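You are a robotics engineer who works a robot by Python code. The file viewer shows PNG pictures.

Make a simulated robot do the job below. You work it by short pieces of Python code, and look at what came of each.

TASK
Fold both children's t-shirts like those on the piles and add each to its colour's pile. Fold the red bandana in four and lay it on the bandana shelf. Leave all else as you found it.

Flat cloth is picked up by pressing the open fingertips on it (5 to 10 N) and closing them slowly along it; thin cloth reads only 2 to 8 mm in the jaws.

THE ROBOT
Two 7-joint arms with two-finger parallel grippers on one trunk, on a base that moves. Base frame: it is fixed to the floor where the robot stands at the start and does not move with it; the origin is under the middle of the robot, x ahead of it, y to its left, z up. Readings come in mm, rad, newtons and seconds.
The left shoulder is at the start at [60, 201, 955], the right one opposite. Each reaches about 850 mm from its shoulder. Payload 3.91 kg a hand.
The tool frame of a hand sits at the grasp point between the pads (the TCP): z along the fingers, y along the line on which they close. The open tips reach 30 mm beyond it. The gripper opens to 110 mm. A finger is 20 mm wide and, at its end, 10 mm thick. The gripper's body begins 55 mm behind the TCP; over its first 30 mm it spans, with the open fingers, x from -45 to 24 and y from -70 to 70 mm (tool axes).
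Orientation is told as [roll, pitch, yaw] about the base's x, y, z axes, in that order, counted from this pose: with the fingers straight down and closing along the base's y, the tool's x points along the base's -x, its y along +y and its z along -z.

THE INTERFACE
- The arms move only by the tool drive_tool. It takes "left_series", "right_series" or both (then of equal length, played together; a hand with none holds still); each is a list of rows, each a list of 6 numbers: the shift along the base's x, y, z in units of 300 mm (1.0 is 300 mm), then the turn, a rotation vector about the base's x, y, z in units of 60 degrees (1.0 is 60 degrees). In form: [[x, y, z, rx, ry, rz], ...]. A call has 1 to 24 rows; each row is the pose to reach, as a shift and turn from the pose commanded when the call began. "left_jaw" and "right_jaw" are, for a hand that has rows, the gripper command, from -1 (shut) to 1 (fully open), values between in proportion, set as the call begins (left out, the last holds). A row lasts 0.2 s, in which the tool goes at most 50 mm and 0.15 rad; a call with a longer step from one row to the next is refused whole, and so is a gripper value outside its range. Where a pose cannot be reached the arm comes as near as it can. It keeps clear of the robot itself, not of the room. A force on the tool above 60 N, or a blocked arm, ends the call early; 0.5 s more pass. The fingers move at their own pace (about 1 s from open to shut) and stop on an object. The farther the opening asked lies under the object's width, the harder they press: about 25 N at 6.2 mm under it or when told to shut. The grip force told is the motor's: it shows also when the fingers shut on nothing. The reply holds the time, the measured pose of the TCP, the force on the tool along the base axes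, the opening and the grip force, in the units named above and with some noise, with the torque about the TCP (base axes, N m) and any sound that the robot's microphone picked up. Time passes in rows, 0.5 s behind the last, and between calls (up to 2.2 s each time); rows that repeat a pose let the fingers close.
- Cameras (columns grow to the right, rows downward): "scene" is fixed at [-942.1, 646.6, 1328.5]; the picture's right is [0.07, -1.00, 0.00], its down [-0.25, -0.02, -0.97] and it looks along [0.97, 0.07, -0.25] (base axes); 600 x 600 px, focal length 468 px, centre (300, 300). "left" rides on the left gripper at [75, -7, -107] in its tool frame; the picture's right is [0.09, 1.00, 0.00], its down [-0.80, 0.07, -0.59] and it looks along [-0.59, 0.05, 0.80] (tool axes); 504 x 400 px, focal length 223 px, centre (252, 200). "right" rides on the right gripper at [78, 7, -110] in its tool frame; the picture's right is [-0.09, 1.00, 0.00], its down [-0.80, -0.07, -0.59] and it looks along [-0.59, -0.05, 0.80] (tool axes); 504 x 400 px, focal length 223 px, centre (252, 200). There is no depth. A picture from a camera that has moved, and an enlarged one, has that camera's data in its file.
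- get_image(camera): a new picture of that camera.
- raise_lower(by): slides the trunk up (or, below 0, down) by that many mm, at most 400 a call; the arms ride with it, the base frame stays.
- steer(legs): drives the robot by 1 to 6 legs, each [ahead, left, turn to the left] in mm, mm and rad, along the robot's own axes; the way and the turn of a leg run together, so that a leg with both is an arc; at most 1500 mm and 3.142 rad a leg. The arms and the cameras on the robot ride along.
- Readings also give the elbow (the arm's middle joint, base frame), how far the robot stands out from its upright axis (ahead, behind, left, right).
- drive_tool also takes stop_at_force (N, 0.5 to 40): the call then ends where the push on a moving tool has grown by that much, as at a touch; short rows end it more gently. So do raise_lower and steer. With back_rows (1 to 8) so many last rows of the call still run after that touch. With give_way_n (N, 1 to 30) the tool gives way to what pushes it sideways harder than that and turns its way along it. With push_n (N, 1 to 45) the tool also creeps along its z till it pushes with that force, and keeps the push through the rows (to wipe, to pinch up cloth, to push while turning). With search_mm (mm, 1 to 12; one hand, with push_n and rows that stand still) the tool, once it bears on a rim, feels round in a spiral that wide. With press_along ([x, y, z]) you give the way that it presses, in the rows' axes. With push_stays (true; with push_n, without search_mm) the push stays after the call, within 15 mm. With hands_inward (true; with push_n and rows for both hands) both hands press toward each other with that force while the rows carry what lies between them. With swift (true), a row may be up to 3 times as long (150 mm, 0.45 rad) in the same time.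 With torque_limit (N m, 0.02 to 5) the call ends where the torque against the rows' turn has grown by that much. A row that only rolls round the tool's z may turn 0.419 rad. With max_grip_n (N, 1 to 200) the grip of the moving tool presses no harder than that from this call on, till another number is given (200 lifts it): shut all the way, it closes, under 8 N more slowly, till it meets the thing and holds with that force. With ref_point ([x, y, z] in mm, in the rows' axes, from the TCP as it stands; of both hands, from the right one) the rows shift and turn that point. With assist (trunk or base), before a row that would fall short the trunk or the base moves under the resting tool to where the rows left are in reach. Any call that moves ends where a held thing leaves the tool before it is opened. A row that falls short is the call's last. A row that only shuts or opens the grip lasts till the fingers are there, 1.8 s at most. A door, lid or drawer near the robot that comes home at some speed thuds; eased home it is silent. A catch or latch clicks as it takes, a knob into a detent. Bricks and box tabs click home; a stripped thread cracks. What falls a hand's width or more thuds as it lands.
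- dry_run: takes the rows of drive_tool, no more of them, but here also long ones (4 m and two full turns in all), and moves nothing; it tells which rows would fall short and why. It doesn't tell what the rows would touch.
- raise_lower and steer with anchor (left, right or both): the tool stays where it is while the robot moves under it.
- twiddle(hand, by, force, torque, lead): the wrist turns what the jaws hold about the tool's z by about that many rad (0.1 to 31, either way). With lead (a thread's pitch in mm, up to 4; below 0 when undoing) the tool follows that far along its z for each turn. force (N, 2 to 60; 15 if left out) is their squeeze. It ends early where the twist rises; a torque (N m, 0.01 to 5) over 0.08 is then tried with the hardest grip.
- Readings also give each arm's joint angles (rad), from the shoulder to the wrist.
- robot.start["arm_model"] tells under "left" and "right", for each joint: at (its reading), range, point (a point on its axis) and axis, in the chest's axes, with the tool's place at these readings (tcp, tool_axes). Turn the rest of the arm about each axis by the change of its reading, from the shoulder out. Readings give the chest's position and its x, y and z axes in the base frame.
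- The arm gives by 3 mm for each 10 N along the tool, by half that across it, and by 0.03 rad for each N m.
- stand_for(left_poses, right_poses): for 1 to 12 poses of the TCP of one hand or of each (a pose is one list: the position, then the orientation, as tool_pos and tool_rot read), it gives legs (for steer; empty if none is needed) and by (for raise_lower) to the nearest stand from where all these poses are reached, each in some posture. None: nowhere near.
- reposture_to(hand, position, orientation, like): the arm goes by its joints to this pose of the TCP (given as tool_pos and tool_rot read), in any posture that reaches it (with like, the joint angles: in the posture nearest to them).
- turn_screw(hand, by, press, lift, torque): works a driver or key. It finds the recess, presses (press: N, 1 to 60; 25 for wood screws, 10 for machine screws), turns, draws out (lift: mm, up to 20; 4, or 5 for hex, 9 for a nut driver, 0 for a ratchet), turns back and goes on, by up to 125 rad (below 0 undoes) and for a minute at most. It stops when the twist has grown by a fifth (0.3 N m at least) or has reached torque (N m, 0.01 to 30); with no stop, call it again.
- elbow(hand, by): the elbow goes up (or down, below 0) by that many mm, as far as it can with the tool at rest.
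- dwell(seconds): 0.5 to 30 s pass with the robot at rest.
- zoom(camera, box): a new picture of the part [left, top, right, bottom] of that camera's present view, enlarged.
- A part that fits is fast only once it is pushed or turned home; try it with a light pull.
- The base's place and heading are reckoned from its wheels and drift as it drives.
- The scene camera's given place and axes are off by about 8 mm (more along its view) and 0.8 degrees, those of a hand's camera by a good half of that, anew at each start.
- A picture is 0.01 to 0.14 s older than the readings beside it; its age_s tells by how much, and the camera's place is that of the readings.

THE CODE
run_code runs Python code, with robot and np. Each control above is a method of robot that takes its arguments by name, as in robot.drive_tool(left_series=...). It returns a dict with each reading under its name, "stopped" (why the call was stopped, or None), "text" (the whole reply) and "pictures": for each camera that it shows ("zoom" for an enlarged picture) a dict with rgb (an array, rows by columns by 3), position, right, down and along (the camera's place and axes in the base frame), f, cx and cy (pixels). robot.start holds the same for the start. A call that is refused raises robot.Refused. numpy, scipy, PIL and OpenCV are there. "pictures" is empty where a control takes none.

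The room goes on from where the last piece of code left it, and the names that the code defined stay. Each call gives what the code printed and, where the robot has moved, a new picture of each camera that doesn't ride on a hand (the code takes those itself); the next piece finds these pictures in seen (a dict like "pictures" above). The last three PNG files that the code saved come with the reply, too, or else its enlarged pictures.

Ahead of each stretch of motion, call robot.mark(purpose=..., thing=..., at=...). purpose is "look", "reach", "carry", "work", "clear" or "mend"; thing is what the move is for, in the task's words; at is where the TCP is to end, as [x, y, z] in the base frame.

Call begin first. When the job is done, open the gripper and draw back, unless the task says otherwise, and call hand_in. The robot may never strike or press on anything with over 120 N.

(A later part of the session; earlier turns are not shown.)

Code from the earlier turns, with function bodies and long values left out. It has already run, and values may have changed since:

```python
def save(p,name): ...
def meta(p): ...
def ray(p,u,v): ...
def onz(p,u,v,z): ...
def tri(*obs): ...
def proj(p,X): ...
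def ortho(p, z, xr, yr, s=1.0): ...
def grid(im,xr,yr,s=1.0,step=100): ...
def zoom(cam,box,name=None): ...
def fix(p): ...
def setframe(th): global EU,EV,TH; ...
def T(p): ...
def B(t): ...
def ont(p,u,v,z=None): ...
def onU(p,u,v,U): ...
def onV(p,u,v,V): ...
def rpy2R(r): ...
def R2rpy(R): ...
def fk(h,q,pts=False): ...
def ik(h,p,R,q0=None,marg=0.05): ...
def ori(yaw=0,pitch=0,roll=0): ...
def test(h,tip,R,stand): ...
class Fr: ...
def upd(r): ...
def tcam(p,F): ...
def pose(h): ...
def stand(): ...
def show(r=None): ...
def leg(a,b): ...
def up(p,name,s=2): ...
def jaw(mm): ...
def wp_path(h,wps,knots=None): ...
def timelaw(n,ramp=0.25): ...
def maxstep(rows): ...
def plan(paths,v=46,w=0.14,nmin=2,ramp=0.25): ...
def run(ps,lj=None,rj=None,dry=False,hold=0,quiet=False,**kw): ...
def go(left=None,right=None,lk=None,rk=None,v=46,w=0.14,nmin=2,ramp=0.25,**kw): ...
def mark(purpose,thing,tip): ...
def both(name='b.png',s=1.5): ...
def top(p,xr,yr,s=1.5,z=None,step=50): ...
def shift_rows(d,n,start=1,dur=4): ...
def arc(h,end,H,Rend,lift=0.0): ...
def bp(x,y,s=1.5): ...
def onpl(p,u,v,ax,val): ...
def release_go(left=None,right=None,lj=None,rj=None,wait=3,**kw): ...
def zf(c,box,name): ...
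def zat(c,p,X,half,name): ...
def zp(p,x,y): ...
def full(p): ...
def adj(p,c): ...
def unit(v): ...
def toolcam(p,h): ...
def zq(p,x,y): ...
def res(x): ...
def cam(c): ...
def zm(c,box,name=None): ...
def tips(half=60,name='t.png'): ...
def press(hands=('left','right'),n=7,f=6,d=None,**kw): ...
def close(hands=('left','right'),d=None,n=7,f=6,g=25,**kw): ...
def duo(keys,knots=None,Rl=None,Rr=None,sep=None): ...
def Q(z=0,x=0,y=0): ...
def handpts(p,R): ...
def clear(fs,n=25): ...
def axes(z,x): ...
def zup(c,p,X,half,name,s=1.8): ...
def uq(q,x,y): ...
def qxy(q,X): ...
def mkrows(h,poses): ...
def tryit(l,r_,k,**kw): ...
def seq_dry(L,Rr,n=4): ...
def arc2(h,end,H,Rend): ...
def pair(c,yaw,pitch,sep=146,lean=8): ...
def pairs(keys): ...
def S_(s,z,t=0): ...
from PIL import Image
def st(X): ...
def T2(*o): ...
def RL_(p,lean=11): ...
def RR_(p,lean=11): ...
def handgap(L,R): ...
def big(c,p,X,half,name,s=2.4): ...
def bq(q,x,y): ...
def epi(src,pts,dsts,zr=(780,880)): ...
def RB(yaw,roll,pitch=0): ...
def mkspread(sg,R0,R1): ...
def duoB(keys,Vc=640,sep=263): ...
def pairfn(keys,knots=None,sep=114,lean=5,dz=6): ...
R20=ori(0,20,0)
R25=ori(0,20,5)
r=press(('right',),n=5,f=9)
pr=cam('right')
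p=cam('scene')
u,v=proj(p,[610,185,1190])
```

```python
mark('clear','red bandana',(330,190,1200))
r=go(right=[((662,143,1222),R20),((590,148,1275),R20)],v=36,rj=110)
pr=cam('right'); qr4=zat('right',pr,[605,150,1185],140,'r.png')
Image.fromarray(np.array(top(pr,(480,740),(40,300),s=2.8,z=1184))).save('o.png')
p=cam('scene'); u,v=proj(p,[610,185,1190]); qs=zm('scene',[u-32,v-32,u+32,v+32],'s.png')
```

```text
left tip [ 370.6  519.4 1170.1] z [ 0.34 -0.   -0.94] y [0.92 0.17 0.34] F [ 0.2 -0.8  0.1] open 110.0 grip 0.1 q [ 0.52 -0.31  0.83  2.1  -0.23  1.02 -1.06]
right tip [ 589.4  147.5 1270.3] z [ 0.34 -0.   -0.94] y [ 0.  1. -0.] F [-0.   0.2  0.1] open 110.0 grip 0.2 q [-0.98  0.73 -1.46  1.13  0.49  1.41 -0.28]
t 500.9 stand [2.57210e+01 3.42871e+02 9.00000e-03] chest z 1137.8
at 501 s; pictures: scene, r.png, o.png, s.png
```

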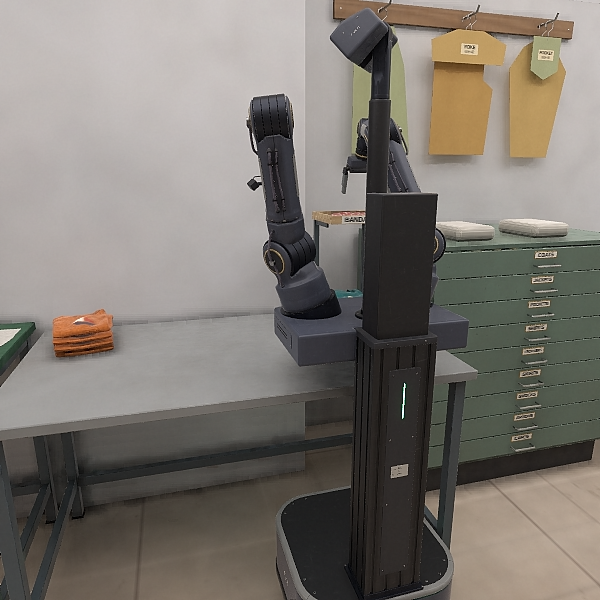

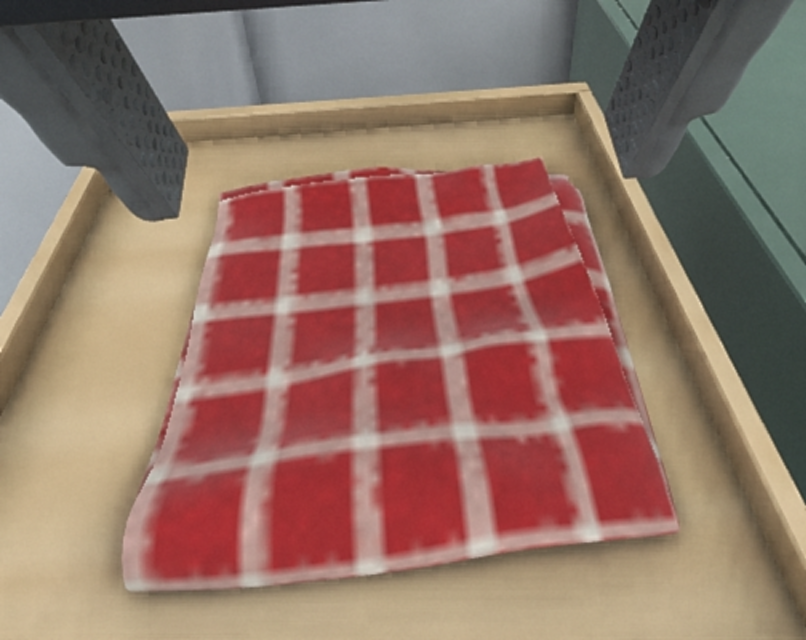

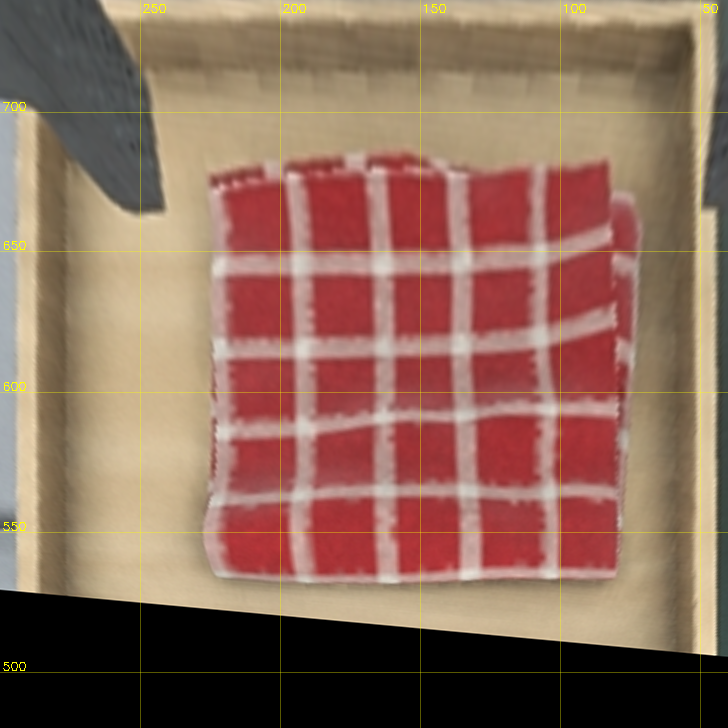

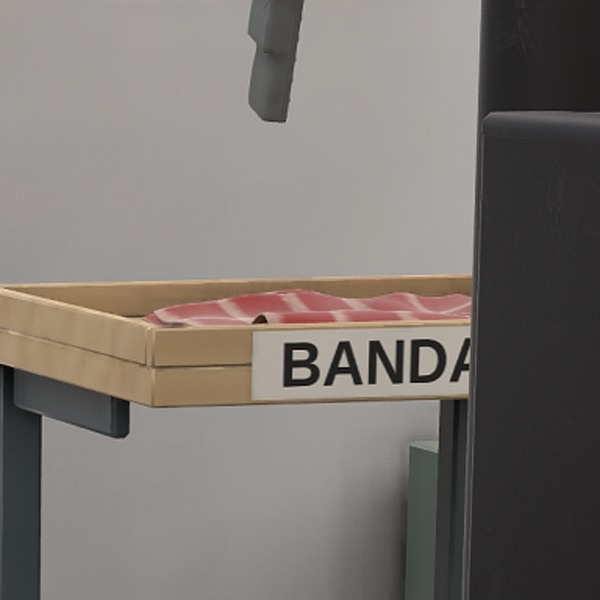

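```python
Rr=[((470,160,1262),ori(0,22,0)),((385,170,1150),ori(0,22,0))]
fr=wp_path('right',Rr); print(clear([fr]))
r=go(right=fr,dry=True)
if 'every row' in r['text']:
    r=go(right=fr)
    pr=cam('right'); pl=cam('left')
    qr=zat('right',pr,[550,170,860],95,'r.png'); both()
    p=cam('scene'); u,v=proj(p,[500,1130,830]); q=zm('scene',[u-45,v-45,u+45,v+45],'s.png')
```

```text
{'tray': 111, 'brL': 185, 'brR': 182, 'cab': 256, 'table': 440, 'wall': 147}
8 rows; every row is in reach
left tip [ 369.8  519.5 1170.3] z [ 0.34 -0.   -0.94] y [0.92 0.17 0.34] F [ 0.1 -0.9  0.3] open 110.0 grip 0.0 q [ 0.52 -0.31  0.83  2.1  -0.23  1.02 -1.06]
right tip [ 385.6  170.7 1150.7] z [ 0.37  0.01 -0.93] y [-0.    1.    0.01] F [-0.4  0.   0.1] open 110.0 grip 0.0 q [-1.95  0.71 -2.06  2.14  0.42  0.95 -0.33]
t 503.4 stand [2.57210e+01 3.42871e+02 9.00000e-03] chest z 1137.9
at 503 s; pictures: scene, r.png, b.png, s.png
```

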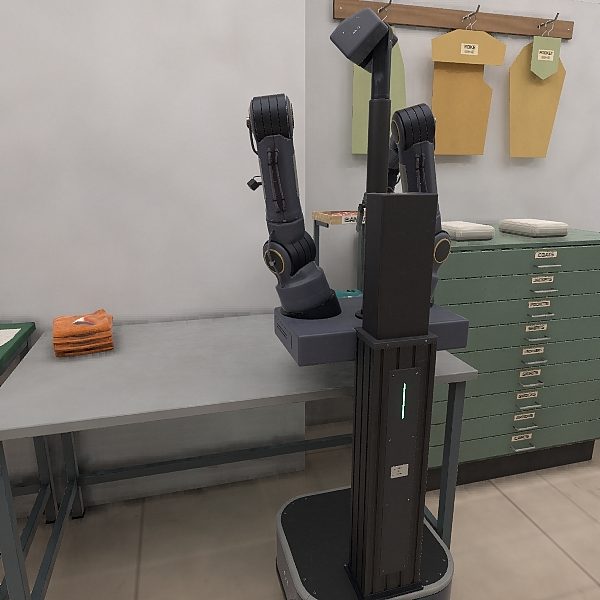

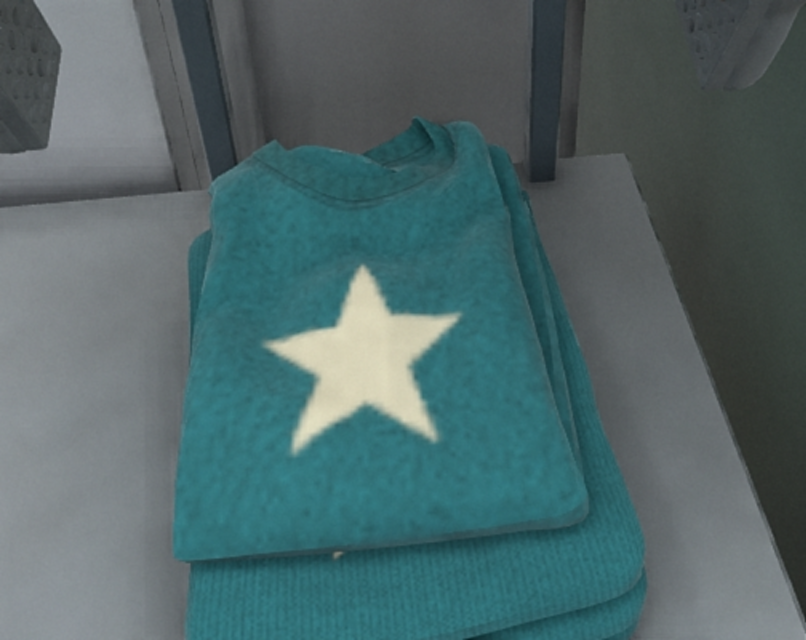

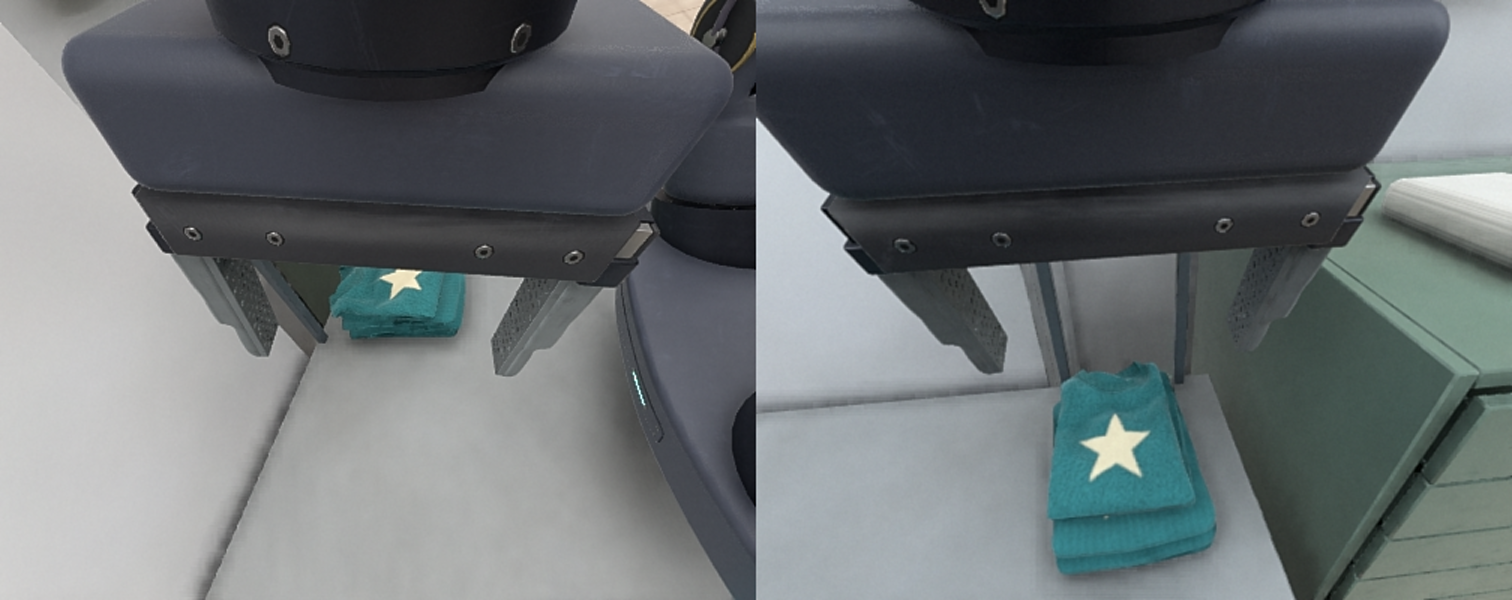

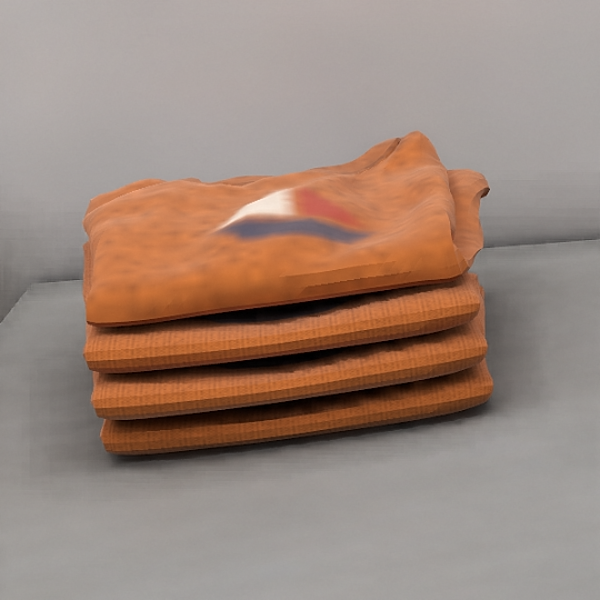

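```python
print('orange peak',[onpl(q,415,132,0,U) for U in (620,650)],'left shoulder',onpl(q,95,197,0,610),'hem corner',onpl(q,488,185,0,660),'boat top',onpl(q,290,188,0,540))
print('teal fold L',onz(*zp(qr,175,557),853).round(),'R',onz(*zp(qr,588,512),853).round(),'collar',onz(*zp(qr,275,142),868).round(),onz(*zp(qr,418,120),868).round(),'pile front R',onz(*zp(qr,643,565),838).round())
a=np.array(top(pr,(400,740),(20,320),s=2.4,z=852)); Image.fromarray(a).save('o.png')
ql=zat('left',pl,[570,200,850],50,'l.png')
```

```text
orange peak [array([ 620. , 1087.1,  880.2]), array([ 650. , 1091.5,  872.3])] left shoulder [ 610.  1240.1  860.1] hem corner [ 660.  1059.3  837.2] boat top [ 540.  1135.7  876.9]
teal fold L [456. 267. 853.] R [456. 100. 853.] collar [672. 236. 868.] [680. 151. 868.] pile front R [441.  81. 838.]
at 503 s; pictures: o.png, l.png
```

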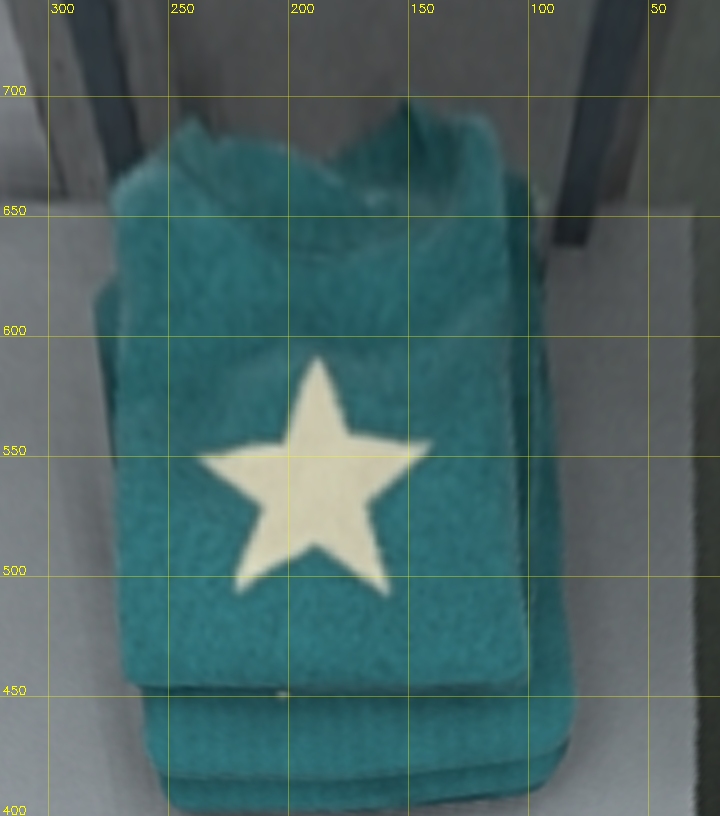

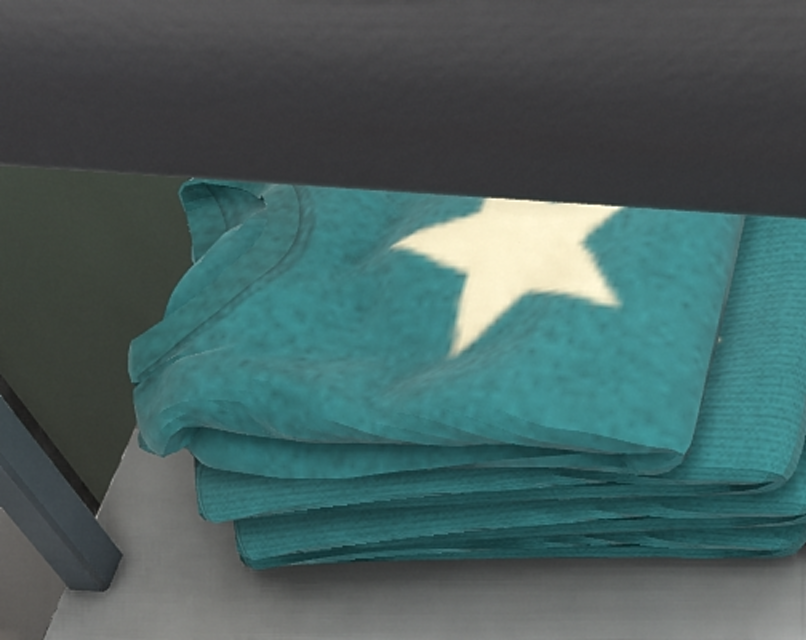

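Request:
hand_in()

```text
Handed in.
```

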